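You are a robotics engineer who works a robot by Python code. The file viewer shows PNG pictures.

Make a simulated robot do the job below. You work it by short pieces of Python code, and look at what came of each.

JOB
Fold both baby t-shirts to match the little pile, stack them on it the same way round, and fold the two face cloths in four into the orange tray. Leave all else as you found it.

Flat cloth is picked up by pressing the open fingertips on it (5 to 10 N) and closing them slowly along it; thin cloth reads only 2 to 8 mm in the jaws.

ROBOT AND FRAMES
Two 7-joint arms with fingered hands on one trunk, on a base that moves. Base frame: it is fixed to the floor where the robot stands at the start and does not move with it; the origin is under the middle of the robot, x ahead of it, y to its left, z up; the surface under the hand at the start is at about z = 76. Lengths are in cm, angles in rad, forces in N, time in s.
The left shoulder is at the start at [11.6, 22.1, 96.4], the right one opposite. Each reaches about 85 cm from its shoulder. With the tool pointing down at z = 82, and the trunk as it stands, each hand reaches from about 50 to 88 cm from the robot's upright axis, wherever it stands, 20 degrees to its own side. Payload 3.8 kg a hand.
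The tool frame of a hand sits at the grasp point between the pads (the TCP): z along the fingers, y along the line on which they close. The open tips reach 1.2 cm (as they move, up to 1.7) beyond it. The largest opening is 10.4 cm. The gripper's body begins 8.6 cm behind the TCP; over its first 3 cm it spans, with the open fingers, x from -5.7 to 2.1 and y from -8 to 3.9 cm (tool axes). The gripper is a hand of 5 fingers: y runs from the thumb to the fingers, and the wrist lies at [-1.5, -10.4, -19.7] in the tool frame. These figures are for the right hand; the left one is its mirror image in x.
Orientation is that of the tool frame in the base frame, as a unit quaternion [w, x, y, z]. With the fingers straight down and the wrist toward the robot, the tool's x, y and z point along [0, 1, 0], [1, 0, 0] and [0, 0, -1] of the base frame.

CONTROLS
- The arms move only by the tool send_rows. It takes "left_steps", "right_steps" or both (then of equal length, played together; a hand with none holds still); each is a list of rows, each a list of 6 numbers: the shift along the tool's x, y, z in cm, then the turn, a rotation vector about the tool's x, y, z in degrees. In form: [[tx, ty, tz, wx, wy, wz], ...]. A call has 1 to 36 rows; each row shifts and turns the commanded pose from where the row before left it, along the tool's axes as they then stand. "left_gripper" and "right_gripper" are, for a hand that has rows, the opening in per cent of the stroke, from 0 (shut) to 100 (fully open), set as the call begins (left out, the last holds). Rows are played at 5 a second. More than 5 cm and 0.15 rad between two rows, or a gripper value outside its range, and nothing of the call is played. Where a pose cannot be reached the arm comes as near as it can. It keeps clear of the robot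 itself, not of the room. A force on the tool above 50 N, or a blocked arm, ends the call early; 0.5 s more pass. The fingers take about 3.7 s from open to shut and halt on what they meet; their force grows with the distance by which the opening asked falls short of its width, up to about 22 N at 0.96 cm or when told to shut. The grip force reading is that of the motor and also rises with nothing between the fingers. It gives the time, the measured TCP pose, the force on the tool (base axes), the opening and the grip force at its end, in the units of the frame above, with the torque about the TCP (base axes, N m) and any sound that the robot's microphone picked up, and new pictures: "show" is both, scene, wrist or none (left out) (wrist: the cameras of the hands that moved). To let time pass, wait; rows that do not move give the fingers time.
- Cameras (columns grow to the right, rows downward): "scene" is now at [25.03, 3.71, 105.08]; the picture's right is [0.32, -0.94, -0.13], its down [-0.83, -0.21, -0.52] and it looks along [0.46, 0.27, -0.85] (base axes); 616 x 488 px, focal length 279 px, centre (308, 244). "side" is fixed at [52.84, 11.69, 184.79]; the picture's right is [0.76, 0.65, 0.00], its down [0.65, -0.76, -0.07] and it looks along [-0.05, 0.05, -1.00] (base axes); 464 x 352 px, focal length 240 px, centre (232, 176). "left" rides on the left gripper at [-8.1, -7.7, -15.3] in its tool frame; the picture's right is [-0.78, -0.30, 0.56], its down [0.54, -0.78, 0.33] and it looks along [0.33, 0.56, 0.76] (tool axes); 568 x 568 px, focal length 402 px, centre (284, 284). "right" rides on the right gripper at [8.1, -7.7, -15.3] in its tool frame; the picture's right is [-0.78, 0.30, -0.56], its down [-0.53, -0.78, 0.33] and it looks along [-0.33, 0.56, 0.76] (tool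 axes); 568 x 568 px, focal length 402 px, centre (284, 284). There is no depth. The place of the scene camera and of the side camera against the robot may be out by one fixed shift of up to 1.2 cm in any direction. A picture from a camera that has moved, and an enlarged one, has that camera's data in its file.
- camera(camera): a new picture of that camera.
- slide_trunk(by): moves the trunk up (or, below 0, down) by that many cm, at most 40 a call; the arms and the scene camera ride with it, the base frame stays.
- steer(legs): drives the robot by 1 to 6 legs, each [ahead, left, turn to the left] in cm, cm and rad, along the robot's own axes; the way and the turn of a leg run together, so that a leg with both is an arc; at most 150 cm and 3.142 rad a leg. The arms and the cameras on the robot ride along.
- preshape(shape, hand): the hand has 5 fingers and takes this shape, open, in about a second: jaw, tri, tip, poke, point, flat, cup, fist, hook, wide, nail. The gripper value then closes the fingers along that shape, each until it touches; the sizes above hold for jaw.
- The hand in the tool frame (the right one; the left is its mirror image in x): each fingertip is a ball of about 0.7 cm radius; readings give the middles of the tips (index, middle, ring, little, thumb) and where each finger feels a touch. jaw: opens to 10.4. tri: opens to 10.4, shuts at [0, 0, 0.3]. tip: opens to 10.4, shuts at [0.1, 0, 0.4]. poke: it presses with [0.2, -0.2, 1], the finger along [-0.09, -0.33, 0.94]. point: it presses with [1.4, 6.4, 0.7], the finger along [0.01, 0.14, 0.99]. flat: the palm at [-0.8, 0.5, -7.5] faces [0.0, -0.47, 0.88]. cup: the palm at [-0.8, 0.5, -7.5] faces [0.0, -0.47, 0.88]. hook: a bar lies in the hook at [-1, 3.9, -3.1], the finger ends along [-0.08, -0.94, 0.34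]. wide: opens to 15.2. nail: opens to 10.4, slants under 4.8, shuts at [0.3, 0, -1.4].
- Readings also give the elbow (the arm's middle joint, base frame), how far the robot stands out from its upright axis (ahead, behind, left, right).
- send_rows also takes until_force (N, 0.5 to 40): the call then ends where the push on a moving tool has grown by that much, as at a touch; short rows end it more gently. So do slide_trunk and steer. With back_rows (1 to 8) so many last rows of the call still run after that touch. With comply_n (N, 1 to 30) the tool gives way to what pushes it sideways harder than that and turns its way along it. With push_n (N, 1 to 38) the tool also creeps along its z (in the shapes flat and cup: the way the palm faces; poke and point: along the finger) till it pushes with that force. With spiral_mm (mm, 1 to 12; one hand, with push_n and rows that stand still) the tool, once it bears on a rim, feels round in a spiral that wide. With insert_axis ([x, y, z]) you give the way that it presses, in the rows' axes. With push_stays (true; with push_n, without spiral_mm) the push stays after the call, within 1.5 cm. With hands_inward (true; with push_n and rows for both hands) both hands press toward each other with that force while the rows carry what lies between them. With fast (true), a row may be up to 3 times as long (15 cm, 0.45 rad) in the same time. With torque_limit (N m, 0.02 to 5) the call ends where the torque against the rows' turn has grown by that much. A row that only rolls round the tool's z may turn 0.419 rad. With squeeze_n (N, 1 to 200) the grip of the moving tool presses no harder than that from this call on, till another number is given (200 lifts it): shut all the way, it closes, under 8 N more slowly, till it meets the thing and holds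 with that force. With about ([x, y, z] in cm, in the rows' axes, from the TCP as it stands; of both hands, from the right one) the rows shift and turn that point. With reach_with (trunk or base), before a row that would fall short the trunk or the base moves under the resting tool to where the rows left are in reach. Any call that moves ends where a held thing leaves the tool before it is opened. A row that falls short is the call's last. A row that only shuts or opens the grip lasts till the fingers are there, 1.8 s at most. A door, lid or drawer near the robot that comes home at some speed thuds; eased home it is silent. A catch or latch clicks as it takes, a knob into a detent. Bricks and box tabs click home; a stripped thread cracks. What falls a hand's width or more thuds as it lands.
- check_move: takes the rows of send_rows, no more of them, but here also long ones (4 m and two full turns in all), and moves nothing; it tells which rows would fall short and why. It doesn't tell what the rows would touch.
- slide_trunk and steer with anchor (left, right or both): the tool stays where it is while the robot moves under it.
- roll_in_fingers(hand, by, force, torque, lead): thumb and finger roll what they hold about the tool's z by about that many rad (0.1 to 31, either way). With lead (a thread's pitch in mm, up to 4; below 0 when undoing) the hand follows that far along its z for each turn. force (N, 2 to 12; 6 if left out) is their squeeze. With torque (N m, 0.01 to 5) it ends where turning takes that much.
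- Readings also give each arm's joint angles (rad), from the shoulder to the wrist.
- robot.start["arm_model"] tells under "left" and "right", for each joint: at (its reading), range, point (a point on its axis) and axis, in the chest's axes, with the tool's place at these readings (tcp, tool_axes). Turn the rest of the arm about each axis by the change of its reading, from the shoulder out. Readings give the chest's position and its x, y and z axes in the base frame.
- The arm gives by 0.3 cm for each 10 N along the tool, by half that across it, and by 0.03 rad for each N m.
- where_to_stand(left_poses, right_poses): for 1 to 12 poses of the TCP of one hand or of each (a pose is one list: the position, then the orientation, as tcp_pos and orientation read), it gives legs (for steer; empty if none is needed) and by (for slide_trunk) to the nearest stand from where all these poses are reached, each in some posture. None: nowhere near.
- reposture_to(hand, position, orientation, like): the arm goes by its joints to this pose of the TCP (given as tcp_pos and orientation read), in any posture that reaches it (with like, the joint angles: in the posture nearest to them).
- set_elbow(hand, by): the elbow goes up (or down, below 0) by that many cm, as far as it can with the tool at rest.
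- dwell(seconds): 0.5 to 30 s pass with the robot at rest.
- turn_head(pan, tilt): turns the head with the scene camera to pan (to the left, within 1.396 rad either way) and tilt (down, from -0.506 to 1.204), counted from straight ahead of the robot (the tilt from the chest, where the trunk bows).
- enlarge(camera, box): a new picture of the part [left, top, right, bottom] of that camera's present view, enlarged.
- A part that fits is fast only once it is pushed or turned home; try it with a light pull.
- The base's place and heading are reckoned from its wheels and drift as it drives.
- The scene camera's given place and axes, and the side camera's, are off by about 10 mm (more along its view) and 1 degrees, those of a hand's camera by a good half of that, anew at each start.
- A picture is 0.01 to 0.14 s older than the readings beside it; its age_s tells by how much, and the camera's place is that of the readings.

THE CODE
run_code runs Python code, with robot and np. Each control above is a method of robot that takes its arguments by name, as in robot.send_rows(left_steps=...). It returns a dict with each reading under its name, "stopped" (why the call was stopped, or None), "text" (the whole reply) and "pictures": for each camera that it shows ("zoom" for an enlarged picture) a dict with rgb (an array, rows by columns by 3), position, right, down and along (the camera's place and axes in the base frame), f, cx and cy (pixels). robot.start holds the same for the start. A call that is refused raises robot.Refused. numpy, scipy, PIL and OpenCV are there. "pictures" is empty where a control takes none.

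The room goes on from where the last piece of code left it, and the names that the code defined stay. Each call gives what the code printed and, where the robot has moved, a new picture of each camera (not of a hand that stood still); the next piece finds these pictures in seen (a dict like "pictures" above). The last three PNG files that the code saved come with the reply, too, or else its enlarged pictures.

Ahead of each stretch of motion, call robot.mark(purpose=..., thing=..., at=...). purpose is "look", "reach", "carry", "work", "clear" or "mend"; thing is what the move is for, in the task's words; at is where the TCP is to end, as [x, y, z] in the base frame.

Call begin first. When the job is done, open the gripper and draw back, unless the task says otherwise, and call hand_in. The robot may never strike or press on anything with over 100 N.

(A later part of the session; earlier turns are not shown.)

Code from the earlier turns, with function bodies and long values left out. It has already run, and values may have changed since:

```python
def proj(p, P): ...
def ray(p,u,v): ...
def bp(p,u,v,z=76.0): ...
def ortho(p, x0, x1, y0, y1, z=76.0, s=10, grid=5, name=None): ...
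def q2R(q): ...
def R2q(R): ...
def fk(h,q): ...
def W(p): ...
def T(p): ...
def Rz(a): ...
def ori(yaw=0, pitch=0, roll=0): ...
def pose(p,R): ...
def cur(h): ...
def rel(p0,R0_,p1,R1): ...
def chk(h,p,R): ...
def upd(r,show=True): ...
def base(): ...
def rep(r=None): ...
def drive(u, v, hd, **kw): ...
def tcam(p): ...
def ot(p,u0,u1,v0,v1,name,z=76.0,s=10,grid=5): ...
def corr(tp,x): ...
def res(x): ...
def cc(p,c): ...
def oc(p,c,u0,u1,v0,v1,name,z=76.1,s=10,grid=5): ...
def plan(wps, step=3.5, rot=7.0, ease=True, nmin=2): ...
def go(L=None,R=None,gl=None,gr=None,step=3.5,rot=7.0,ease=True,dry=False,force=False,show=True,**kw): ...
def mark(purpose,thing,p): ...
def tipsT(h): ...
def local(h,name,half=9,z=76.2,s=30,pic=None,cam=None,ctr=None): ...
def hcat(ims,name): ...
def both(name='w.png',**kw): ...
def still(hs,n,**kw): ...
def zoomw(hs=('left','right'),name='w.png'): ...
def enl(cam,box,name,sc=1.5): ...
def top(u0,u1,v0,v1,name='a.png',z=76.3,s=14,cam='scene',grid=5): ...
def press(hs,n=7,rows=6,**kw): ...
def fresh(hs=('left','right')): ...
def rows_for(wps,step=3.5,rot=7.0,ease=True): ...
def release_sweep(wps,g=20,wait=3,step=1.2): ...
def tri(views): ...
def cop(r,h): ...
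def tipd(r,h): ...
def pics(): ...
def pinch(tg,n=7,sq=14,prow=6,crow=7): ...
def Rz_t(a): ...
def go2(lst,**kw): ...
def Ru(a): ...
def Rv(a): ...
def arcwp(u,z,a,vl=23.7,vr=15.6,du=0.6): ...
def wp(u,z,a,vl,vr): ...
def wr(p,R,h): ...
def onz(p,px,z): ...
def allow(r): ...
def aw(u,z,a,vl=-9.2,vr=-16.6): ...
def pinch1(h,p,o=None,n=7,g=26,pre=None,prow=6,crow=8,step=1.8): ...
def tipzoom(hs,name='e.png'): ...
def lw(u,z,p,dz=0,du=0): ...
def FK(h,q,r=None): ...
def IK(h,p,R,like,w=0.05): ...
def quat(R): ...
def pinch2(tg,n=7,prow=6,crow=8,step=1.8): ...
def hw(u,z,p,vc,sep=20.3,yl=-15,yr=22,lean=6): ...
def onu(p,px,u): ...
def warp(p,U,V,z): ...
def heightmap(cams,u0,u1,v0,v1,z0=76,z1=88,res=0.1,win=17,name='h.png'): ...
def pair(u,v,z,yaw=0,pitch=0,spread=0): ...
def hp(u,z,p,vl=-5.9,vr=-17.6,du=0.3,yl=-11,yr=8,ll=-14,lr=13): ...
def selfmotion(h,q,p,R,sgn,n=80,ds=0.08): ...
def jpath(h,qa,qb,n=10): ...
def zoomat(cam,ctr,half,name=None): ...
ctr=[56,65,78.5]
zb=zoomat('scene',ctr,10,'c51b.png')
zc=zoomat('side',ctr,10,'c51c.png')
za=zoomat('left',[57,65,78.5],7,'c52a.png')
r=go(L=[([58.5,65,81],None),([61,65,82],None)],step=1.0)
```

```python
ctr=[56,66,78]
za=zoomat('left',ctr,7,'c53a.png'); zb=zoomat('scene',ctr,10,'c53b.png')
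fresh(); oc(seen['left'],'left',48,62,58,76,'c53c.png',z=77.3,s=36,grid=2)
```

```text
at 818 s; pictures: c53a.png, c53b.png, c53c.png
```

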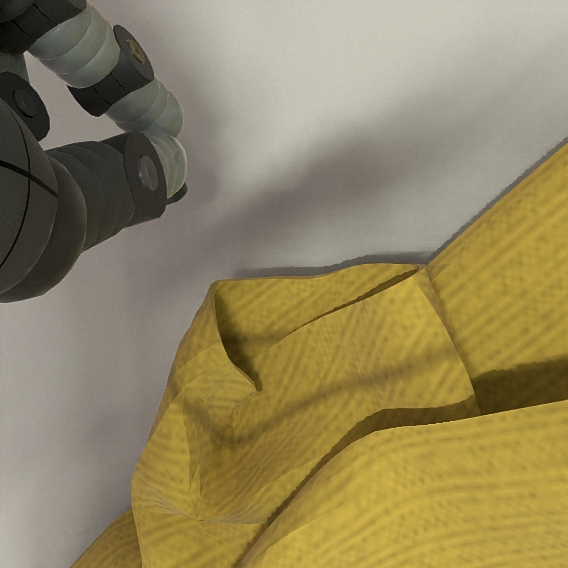

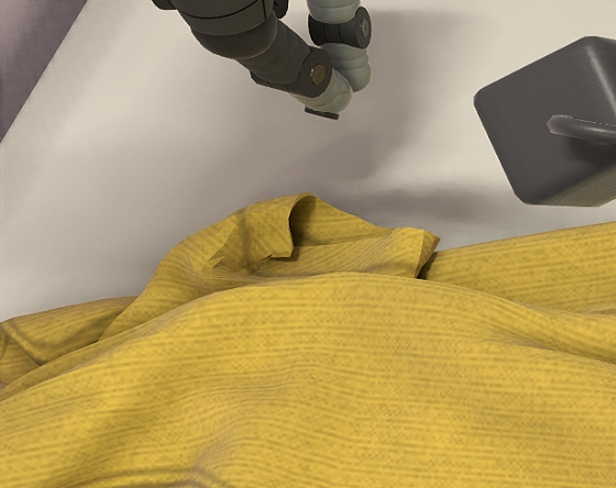

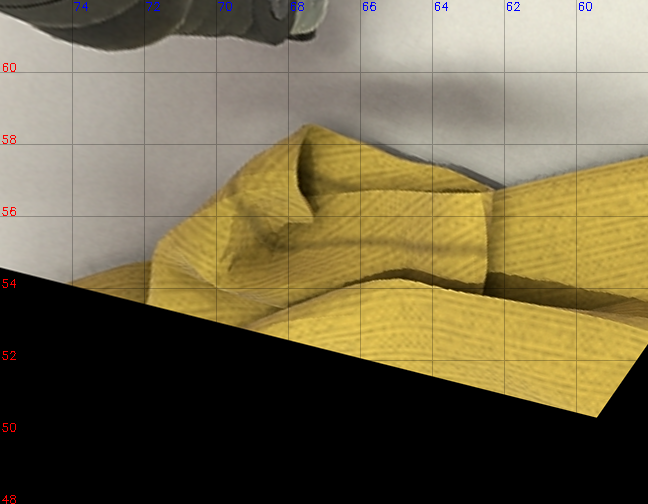

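```python
mark('mend','yellow baby t-shirt: far cuff',[56.9,67.4,77.9])
r=go(L=[([58.5,66.5,82],ori(40,0,0)),([56.9,67.4,80.6],ori(62,0,0)),([56.9,67.4,77.9],ori(66,-3,0))],gl=30,step=1.3,rot=8)
if r:
    print(allow(r),tipsT('left')[[0,4]].round(1),r['left_ft_force'])
    za=zoomat('left',[57,67,78],7,'c54a.png'); zb=zoomat('scene',[57,67,78],10,'c54b.png')
```

```text
left tcp [56.9 67.4 77.9] F [-0.1 -1.   1.6] gap 3.17 gf 0.1 elb [ 21.  67. 106.] q [ 0.88  0.88 -1.02  1.28  0.53 -1.32  1.61]
right tcp [48.  38.  85.8] F [-0.5  0.3 -0.3] gap 4.59 gf 0.0 elb [ 30.  -2. 105.] q [ 1.1   0.21 -1.5   1.69  0.3  -1.25  1.67]
t 820.8 base [ 1.3 23.5  0.2] chest [  0.9  23.4 120.1]
['left : [1.222, -0.873]'] [[57.8 69.4 77.4]
 [55.8 65.1 77.7]] [0.1, -1.0, 1.6]
at 821 s; pictures: scene, left, side, c54a.png, c54b.png
```

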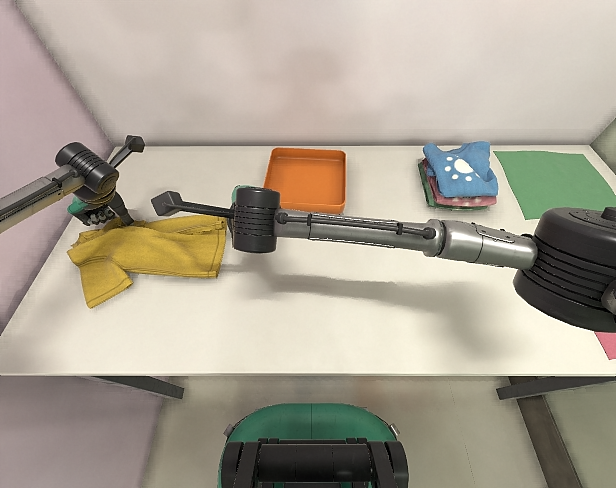

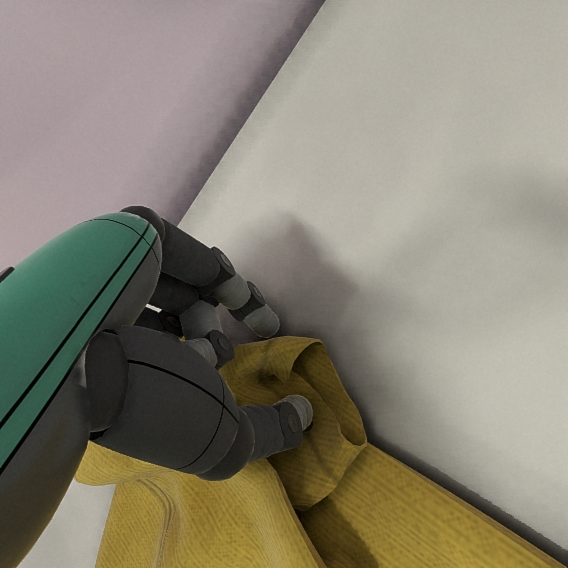

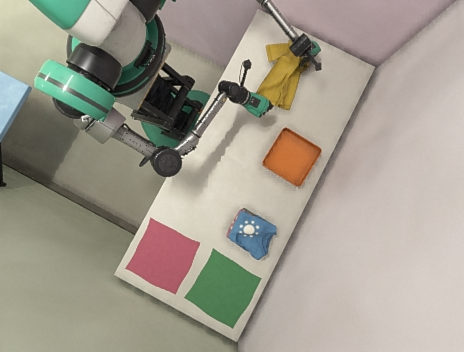

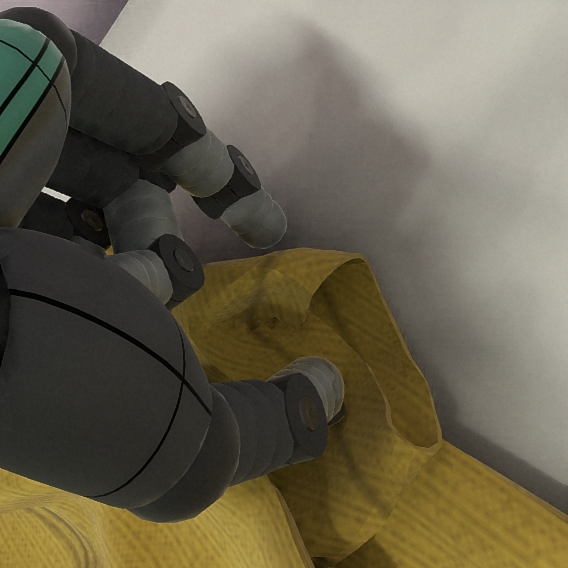

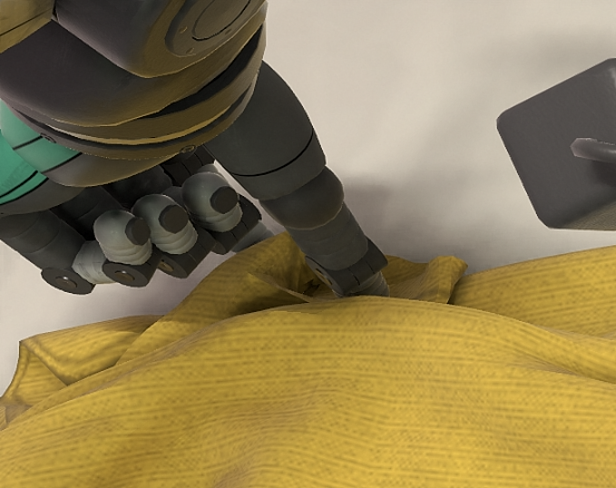

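```python
r=still(['left'],7,left_gripper=0)
print(tipd(r,'left'),r['left_grasp_force'])
r=go(L=[([58.3,67.5,80.5],None),([61.5,67.6,81.8],ori(58,-3,0))],step=1.0)
print(tipd(r,'left'))
z=top(28,72,38,82,'c55c.png',cam='scene',s=18,z=76.5,grid=2)
```

```text
[1.39 6.33] 22.2
left tcp [61.5 67.6 81.8] F [ 0.  -0.4  0.4] gap 0.0 gf 22.2 elb [ 23.  65. 108.] q [ 1.    0.81 -1.    1.14  0.56 -1.28  1.36]
right tcp [48.1 38.  85.8] F [-0.4  0.4 -0.4] gap 4.57 gf 0.0 elb [ 30.  -2. 105.] q [ 1.1   0.21 -1.5   1.69  0.3  -1.25  1.67]
t 826.3 base [ 1.3 23.5  0.2] chest [  1.   23.5 120.1]
[1.39 6.33]
at 826 s; pictures: scene, left, side, c55c.png
```

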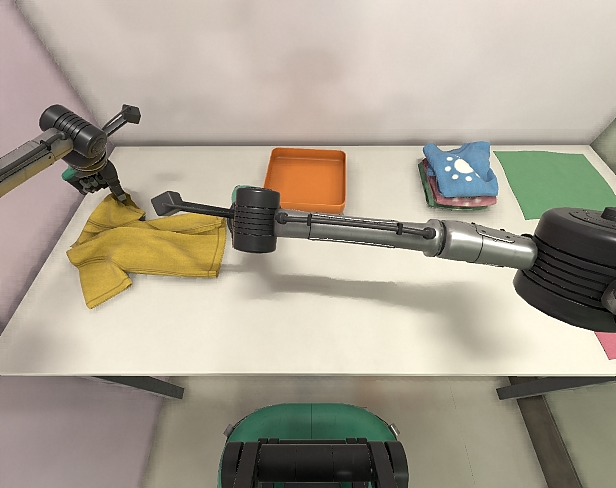

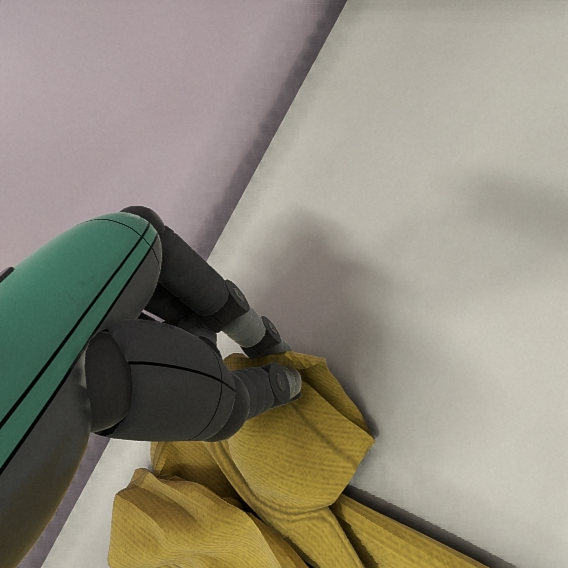

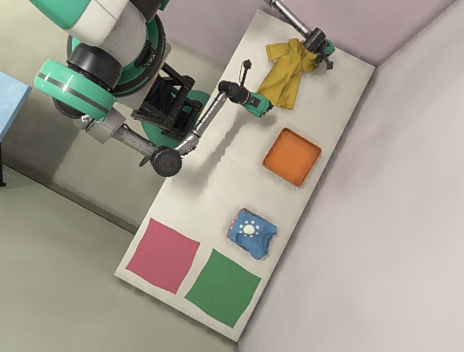

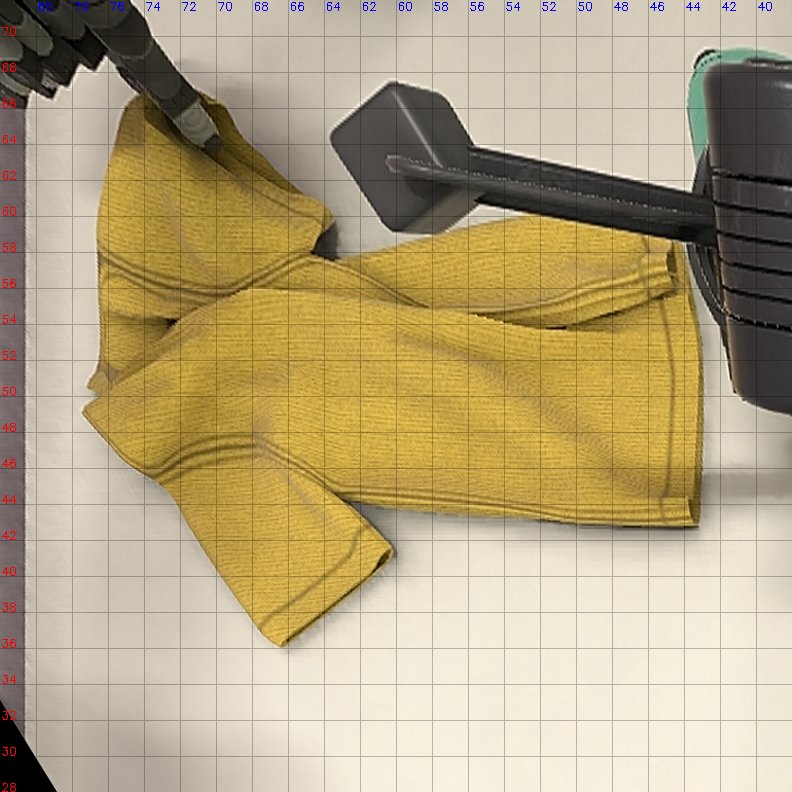

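```python
mark('mend','yellow baby t-shirt: pull the pleat out',[74.5,67.3,80])
r=go(L=[([65,67.5,81],ori(45,4,0)),([68.3,67.3,80],ori(32,10,0))],step=1.2,show=False)
r=drive(7.8,23.5,0)
print(tipd(r,'left'))
z=top(28,80,38,82,'c56b.png',cam='side',s=16,z=76.5,grid=2)
z=top(28,80,38,82,'c56c.png',cam='scene',s=16,z=76.5,grid=2)
```

```text
left tcp [74.8 67.2 79.9] F [ 0.1 -0.5  0.5] gap 0.0 gf 22.8 elb [ 31.  63. 107.] q [ 1.02  0.74 -1.11  0.95  0.45 -0.78  1.1 ]
right tcp [54.5 37.9 85.7] F [-0.3  0.4 -0.4] gap 4.57 gf 0.1 elb [ 36.  -2. 104.] q [ 1.1   0.21 -1.5   1.69  0.3  -1.25  1.67]
t 830.1 base [ 7.9 23.5  0.2] chest [  7.5  23.4 120.1]
[1.4  6.33]
at 830 s; pictures: scene, right, left, side, c56b.png, c56c.png
```

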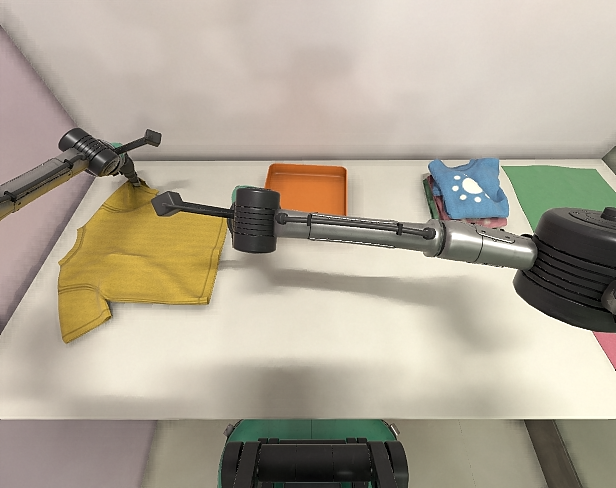

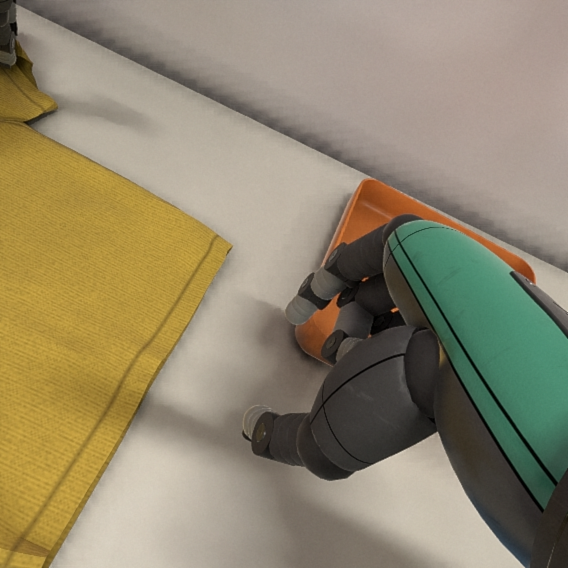

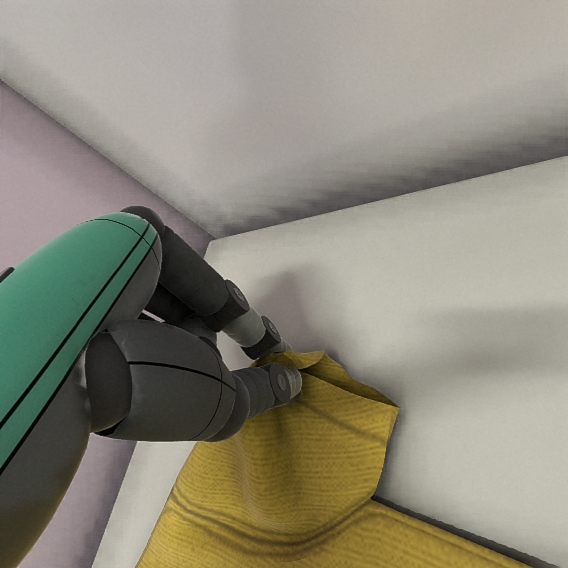

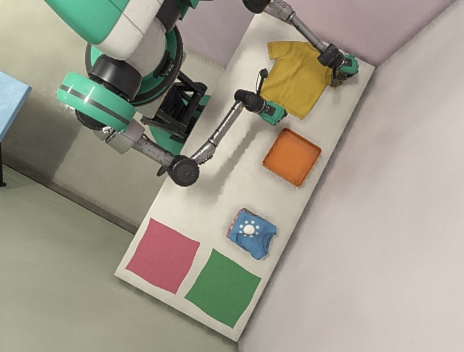

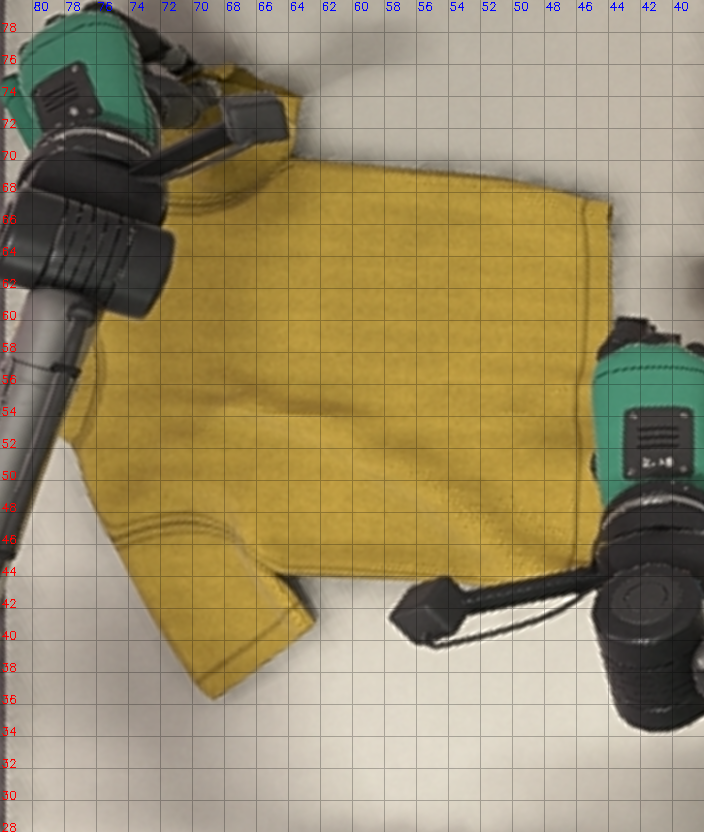

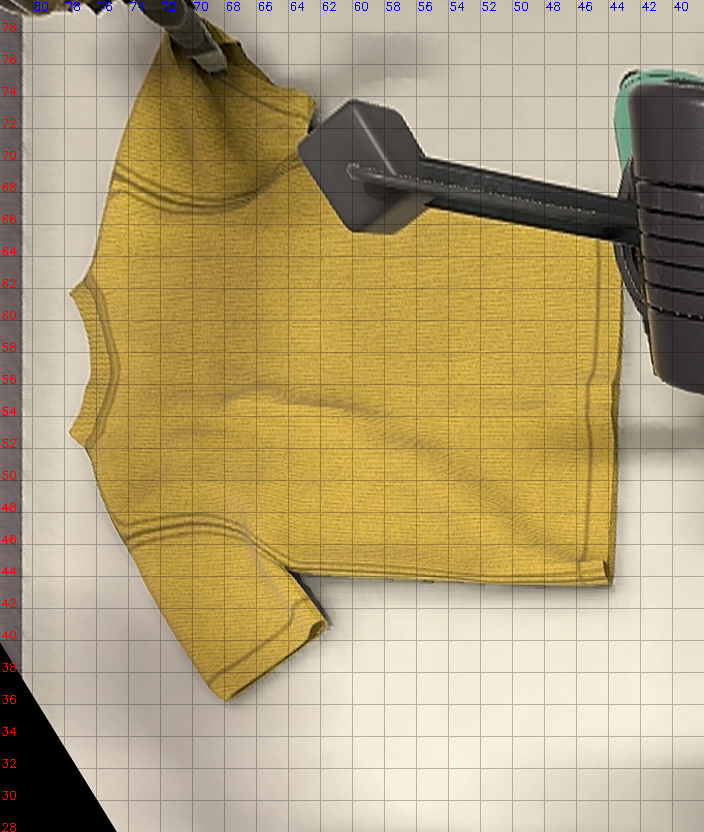

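```python
mark('work','yellow baby t-shirt: fold the far side in',[55.3,67.3,80])
path=[(([72.5,67.3,83],ori(28,12,2)),([57,38.5,85],ori(0,4,19))),
      (([68.5,67.3,85.6],ori(22,16,5)),([60,39.5,84.5],ori(0,3,20))),
      (([64,67.3,86.2],ori(16,20,8)),([62,40,84],ori(0,2,21))),
      (([59.7,67.3,85],ori(10,24,10)),([63.5,40.5,83.5],ori(0,1,22))),
      (([57.0,67.3,82.6],ori(6,27,12)),([64,41,83],ori(0,0,22)))]
r=go2(path,step=1.6)
print(tipd(r,'left'))
z=top(30,76,38,82,'c57b.png',cam='side',s=17,z=76.5,grid=2)
z=top(30,76,38,82,'c57c.png',cam='scene',s=17,z=76.5,grid=2)
```

```text
left tcp [56.9 67.3 82.7] F [ 0.2 -0.4  0.4] gap 0.0 gf 22.3 elb [ 15.  74. 115.] q [ 0.53  1.45 -1.13  1.91 -0.37 -0.73  1.78]
right tcp [63.9 41.  83.1] F [-0.4  0.5 -0.2] gap 4.57 gf 0.1 elb [ 37.   4. 106.] q [ 1.14  0.01 -1.43  1.13  0.5  -0.92  1.45]
t 833.5 base [ 7.9 23.5  0.2] chest [  7.3  23.5 120.2]
[1.4  6.33]
at 834 s; pictures: scene, right, left, side, c57b.png, c57c.png
```

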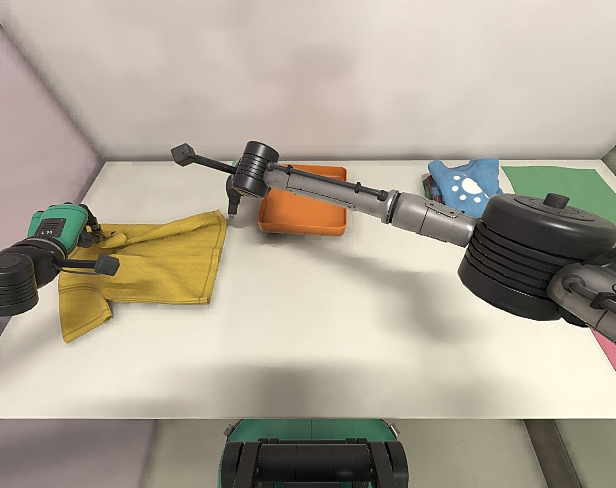

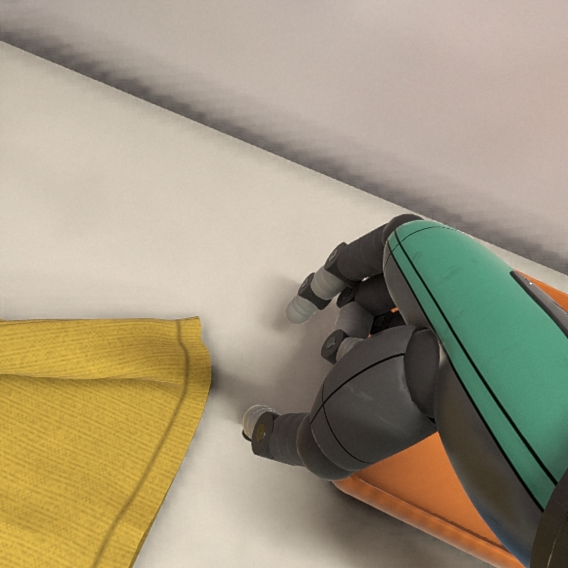

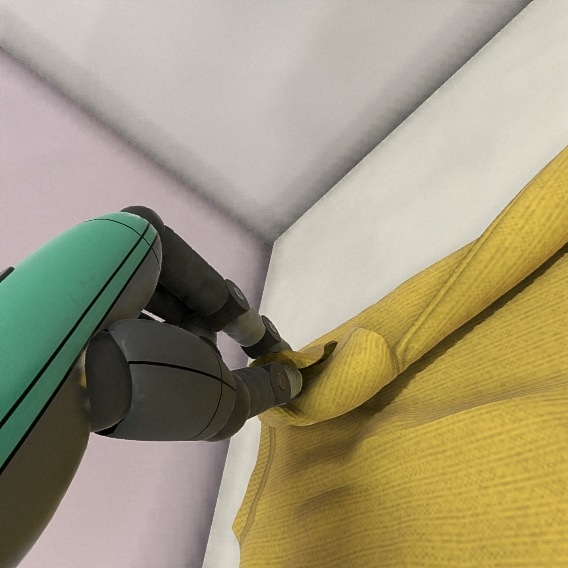

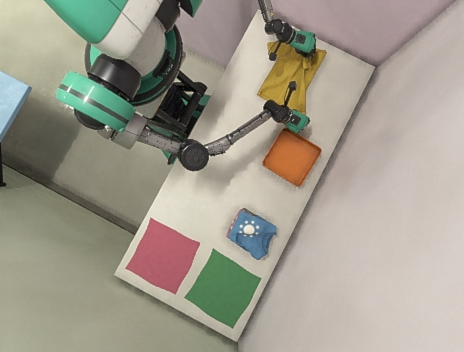

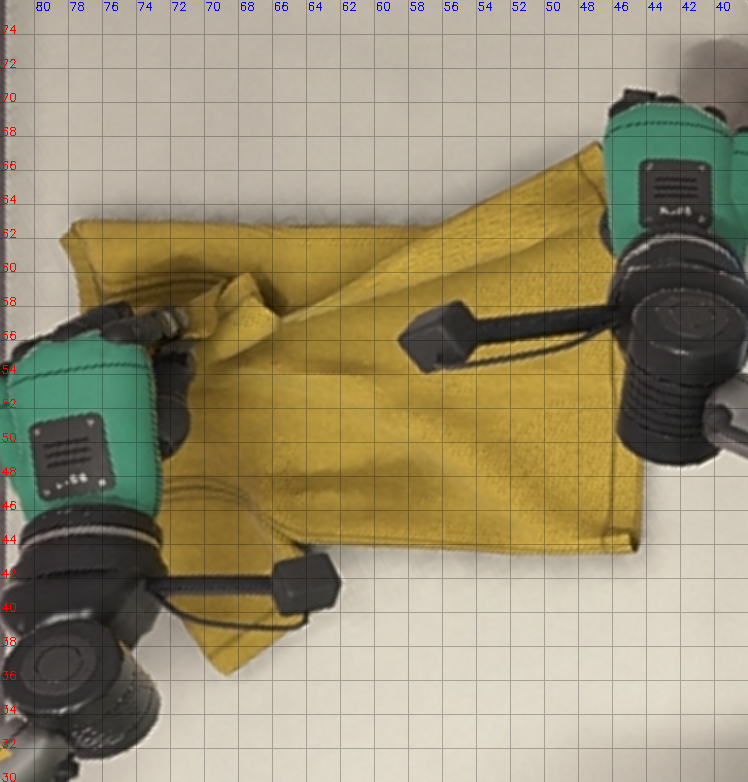

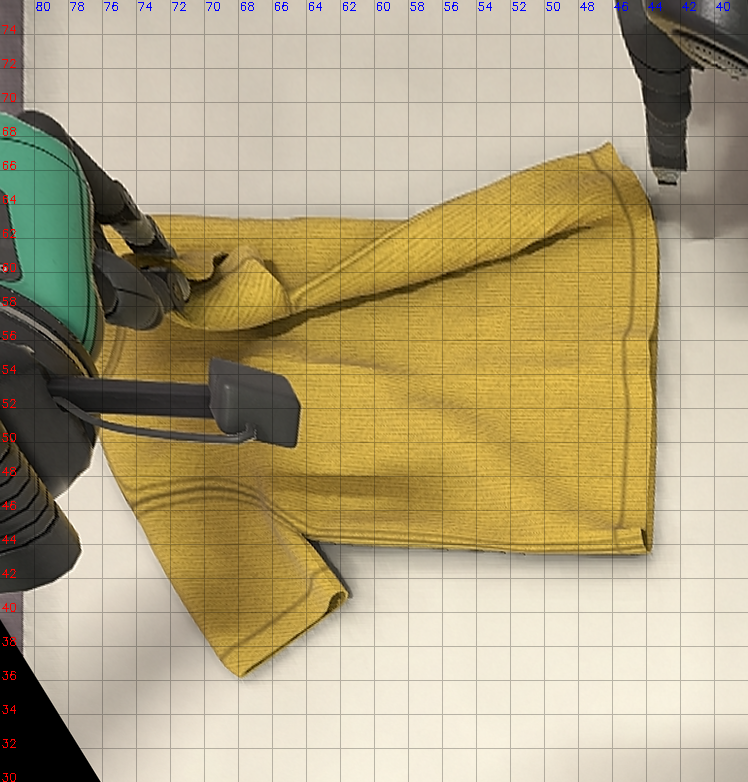

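```python
mark('reach','yellow baby t-shirt: far hem corner',[65,46.5,78])
path=[(([62,67.3,84.5],ori(12,22,9)),([64.3,43,82.5],ori(0,0,23))),
      (([67,67.3,84.0],ori(18,17,6)),([64.7,45.3,81],ori(0,0,24))),
      (([70.5,67.3,82.3],ori(22,14,4)),([64.9,46.0,79.3],ori(0,0,25)))]
r=go2(path,step=1.6,gr=31)
print(tipd(r,'left'),allow(r))
fresh(); b=local('right','c58a.png',half=8,z=76.5,s=30)
z=top(30,76,38,82,'c58c.png',cam='scene',s=17,z=76.5,grid=2)
```

```text
left tcp [70.5 67.4 82.3] F [-0.1 -0.7  0.4] gap 0.0 gf 22.1 elb [ 26.  68. 108.] q [ 0.93  0.98 -1.12  1.33  0.36 -0.78  1.14]
right tcp [64.9 46.  79.2] F [-0.1  1.3 -0.3] gap 3.53 gf 0.1 elb [ 35.  11. 106.] q [ 1.13 -0.24 -1.5   0.72  0.53 -0.7   1.47]
t 836.3 base [ 7.9 23.5  0.2] chest [  7.4  23.4 120.1]
[1.43 6.33] ['left : [0.524, -1.571]', 'right : [0.349, -0.524]']
at 836 s; pictures: scene, right, left, side, c58a.png, c58c.png
```

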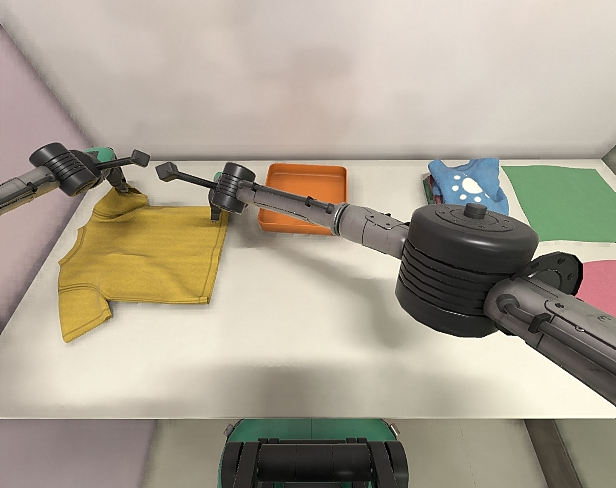

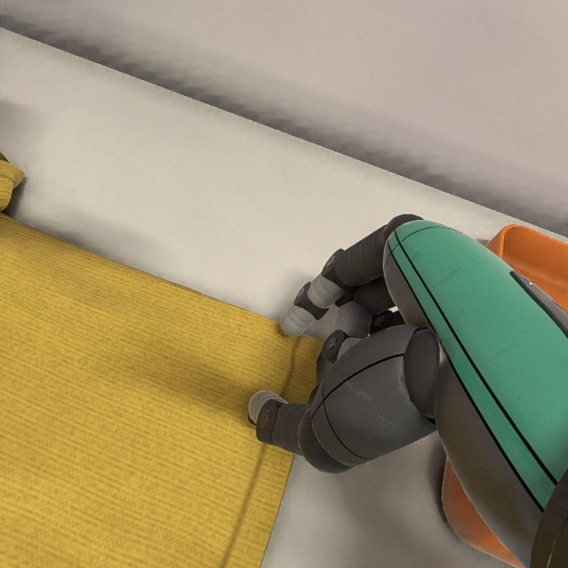

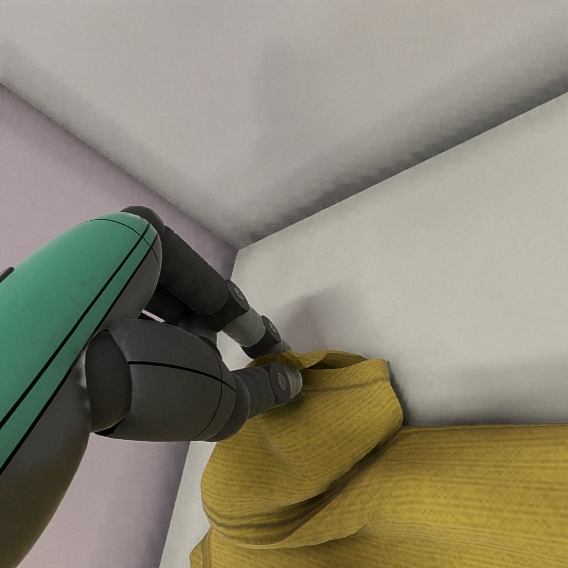

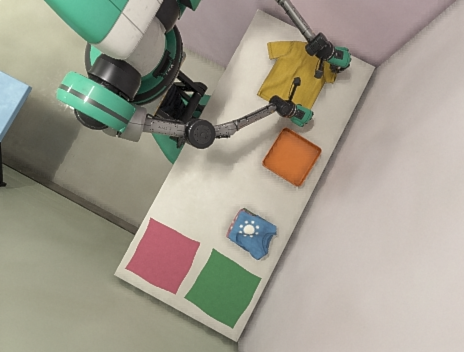

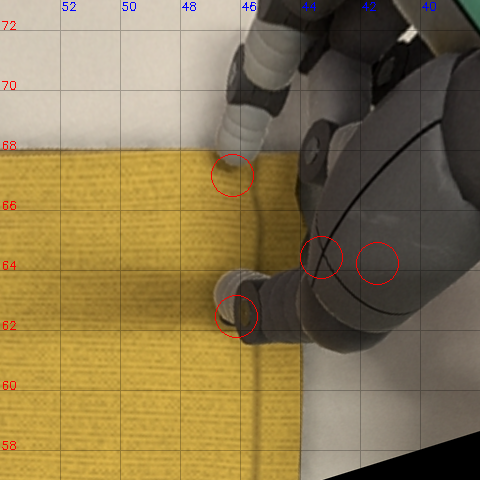

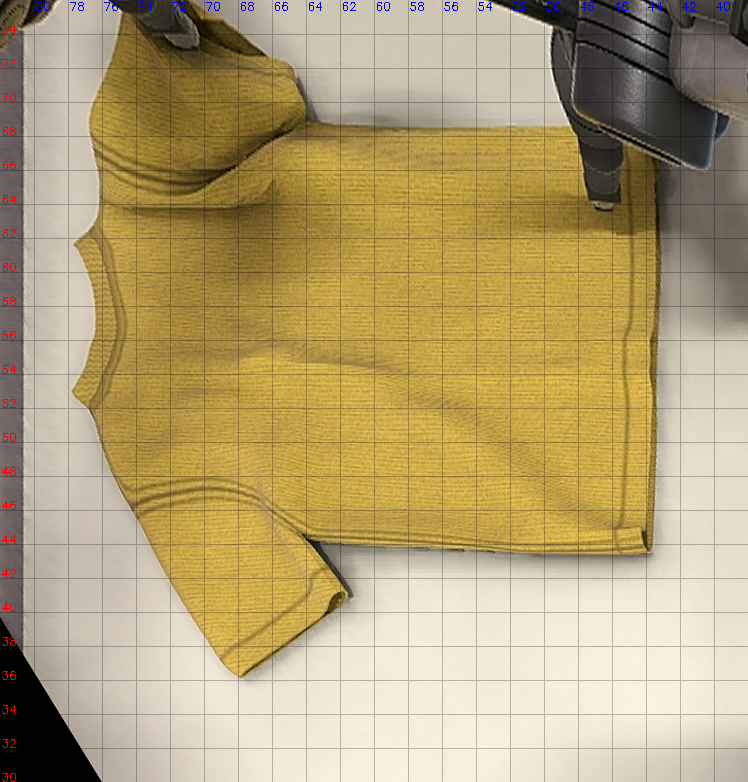

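```python
r=pinch1('right',[64.9,45.6,77.8],ori(0,0,25),n=7,g=31,prow=5,crow=9)
fresh(); b=local('right','c59a.png',half=8,z=76.5,s=30)
z=top(30,76,38,82,'c59c.png',cam='scene',s=17,z=76.5,grid=2)
```

```text
right pressed [64.9 46.  77.2] [-2.0, 1.6, 4.7] 2.54 ['right : [0.175, -0.524]']
right shut d [1.51 6.05] gap 0.85 gf 22.0 [64.9 46.1 77.2] 841.8
at 842 s; pictures: scene, right, side, c59a.png, c59c.png
```

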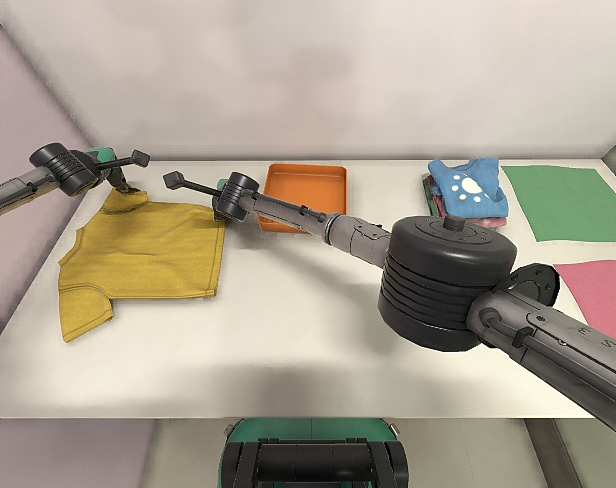

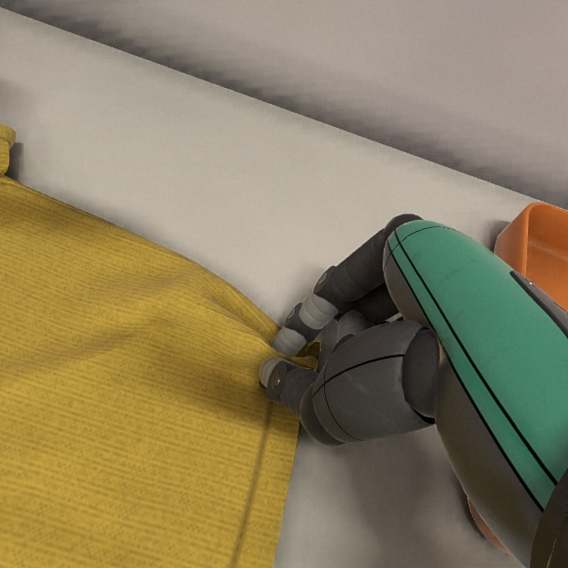

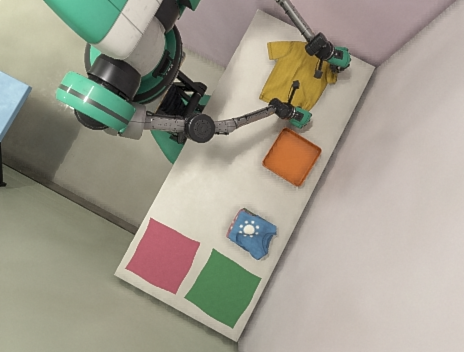

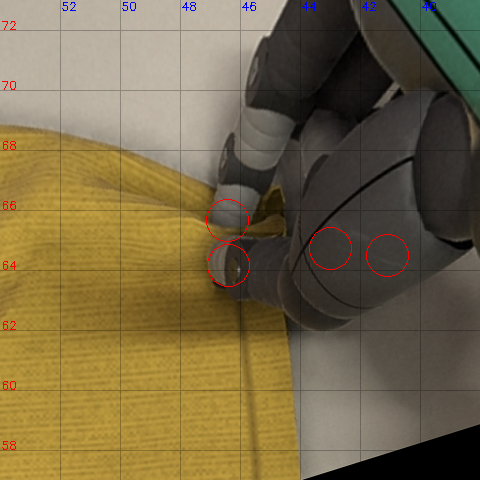

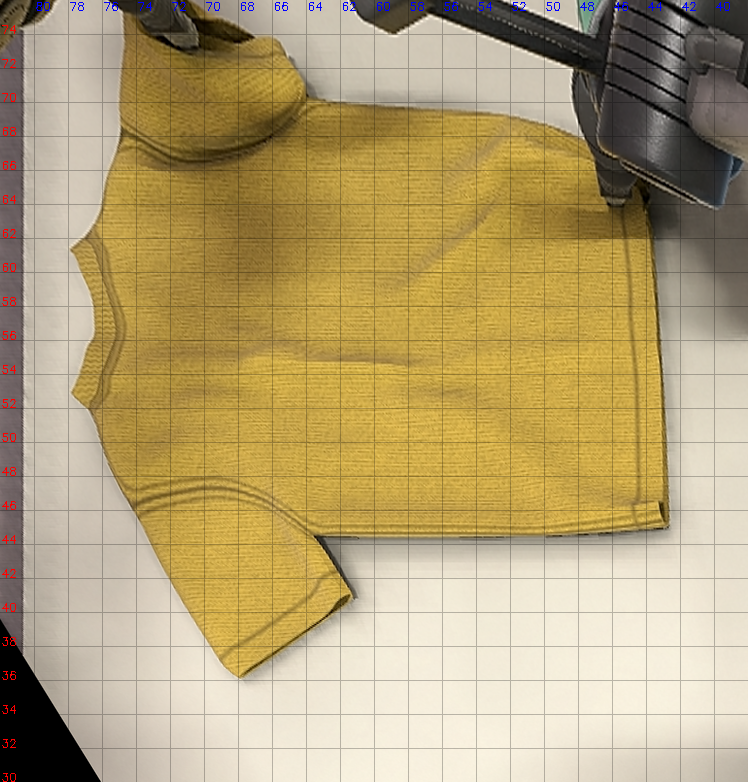

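```python
mark('work','yellow baby t-shirt: fold the far side in',[56,67.3,80])
path=[(([67.5,67.4,83.8],ori(18,17,6)),([64.7,45.8,78.6],ori(0,7,24))),
      (([64,67.4,84.1],ori(14,21,8)),([64.0,45.5,79.5],ori(0,16,22))),
      (([60.5,67.4,83.0],ori(10,25,10)),([63.0,45.3,79.8],ori(0,25,20))),
      (([57.3,67.4,80.8],ori(6,28,12)),([61.9,45.2,79.2],ori(0,30,18)))]
r=go2(path,step=1.4)
print(tipd(r,'left'),tipd(r,'right'))
z=top(30,76,38,82,'c60b.png',cam='side',s=17,z=76.5,grid=2)
z=top(30,76,38,82,'c60c.png',cam='scene',s=17,z=76.5,grid=2)
```

```text
left tcp [57.4 67.4 80.7] F [ 0.1 -0.6  0.5] gap 0.0 gf 21.7 elb [ 15.  74. 113.] q [ 0.48  1.39 -1.11  1.84 -0.45 -0.73  1.83]
right tcp [61.9 45.1 78.9] F [-0.8  1.3 -0.4] gap 0.54 gf 22.3 elb [ 33.   9. 101.] q [ 0.95 -0.16 -1.62  1.   -0.41 -0.96  1.98]
t 844.8 base [ 7.9 23.5  0.2] chest [  7.3  23.4 120.1]
[1.43 6.33] [1.47 5.99]
at 845 s; pictures: scene, right, left, side, c60b.png, c60c.png
```

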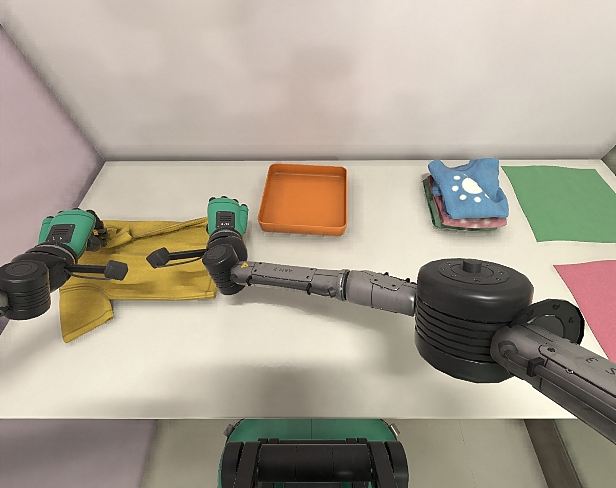

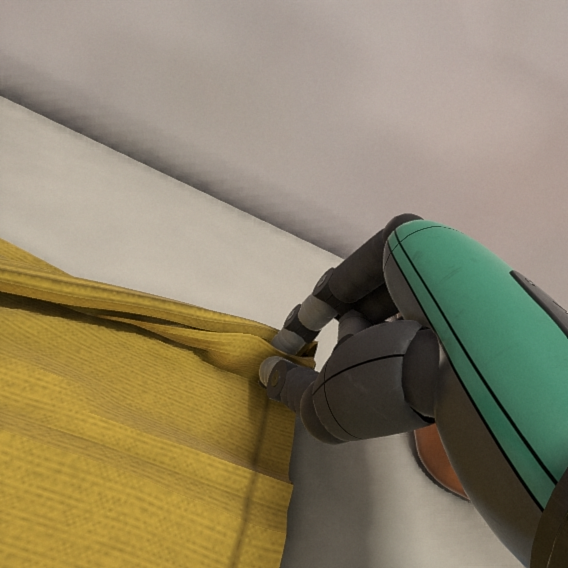

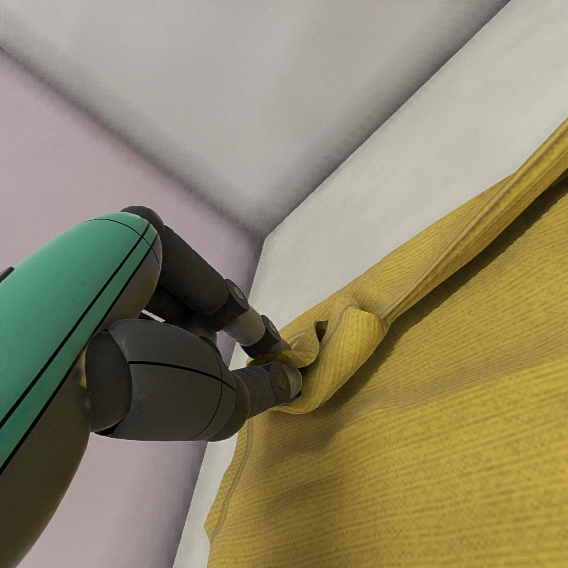

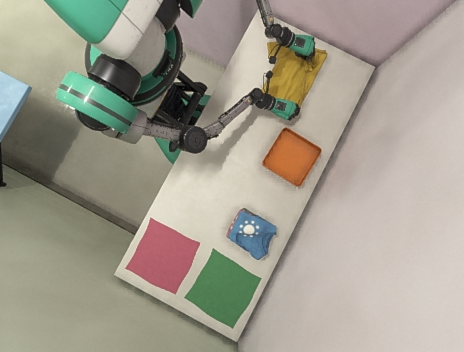

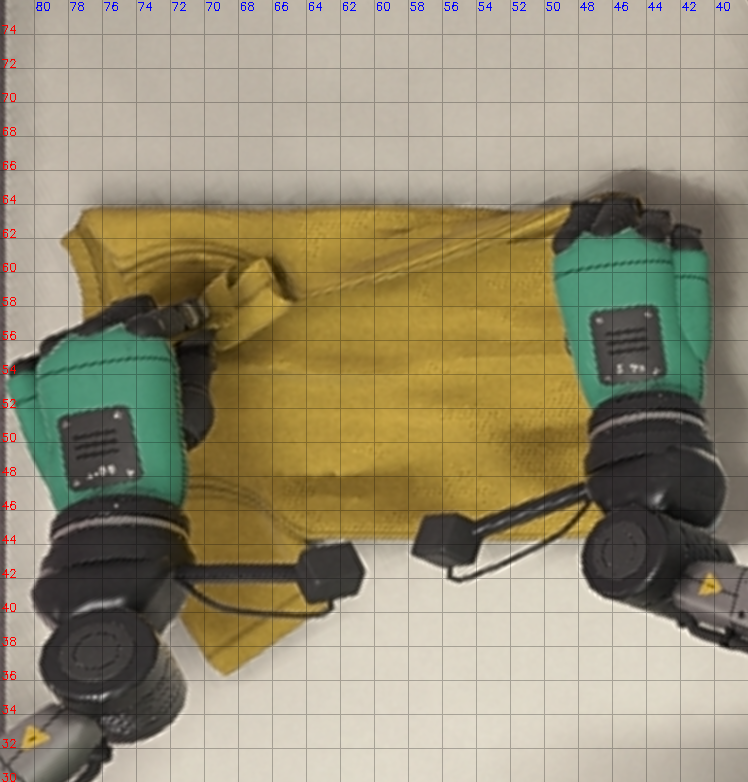

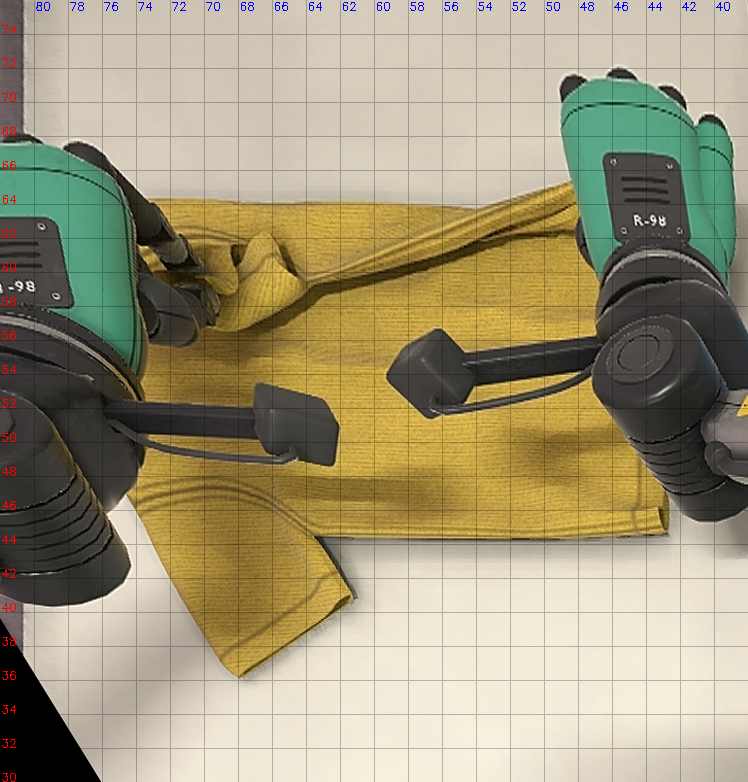

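```python
r=go2([(([55.9,67.4,82.0],ori(3,38,12)),([60.6,45.2,78.6],ori(0,27,18)))],step=0.9,rot=5,show=False)
mark('clear','yellow baby t-shirt: far flap',[46,66,84])
r=release_sweep({'left':[([53,67.2,81.6],ori(3,36,12)),([50,67,81.8],ori(4,32,11)),([48,65,85],ori(6,24,10))],
                 'right':[([60.0,45.0,80.6],ori(0,26,18)),([58,43,84],ori(0,20,20)),([54,39,86],ori(0,12,22))]},g=32,wait=4,step=1.5)
z=top(30,76,38,82,'c61b.png',cam='side',s=17,z=76.5,grid=2)
z=top(30,76,38,82,'c61c.png',cam='scene',s=17,z=76.5,grid=2)
```

```text
left tcp [48.  65.  84.9] F [-0.1 -0.1  0.3] gap 3.33 gf 0.0 elb [ 12.  75. 122.] q [ 0.34  1.73 -1.1   2.23 -0.45 -0.84  1.98]
right tcp [54. 39. 86.] F [-0.2  0.6 -0.5] gap 3.46 gf 0.1 elb [ 34.  -2. 101.] q [ 0.97  0.22 -1.46  1.73  0.05 -1.21  1.69]
t 850.6 base [ 7.9 23.5  0.2] chest [  7.3  23.4 120.1]
at 851 s; pictures: scene, right, left, side, c61b.png, c61c.png
```

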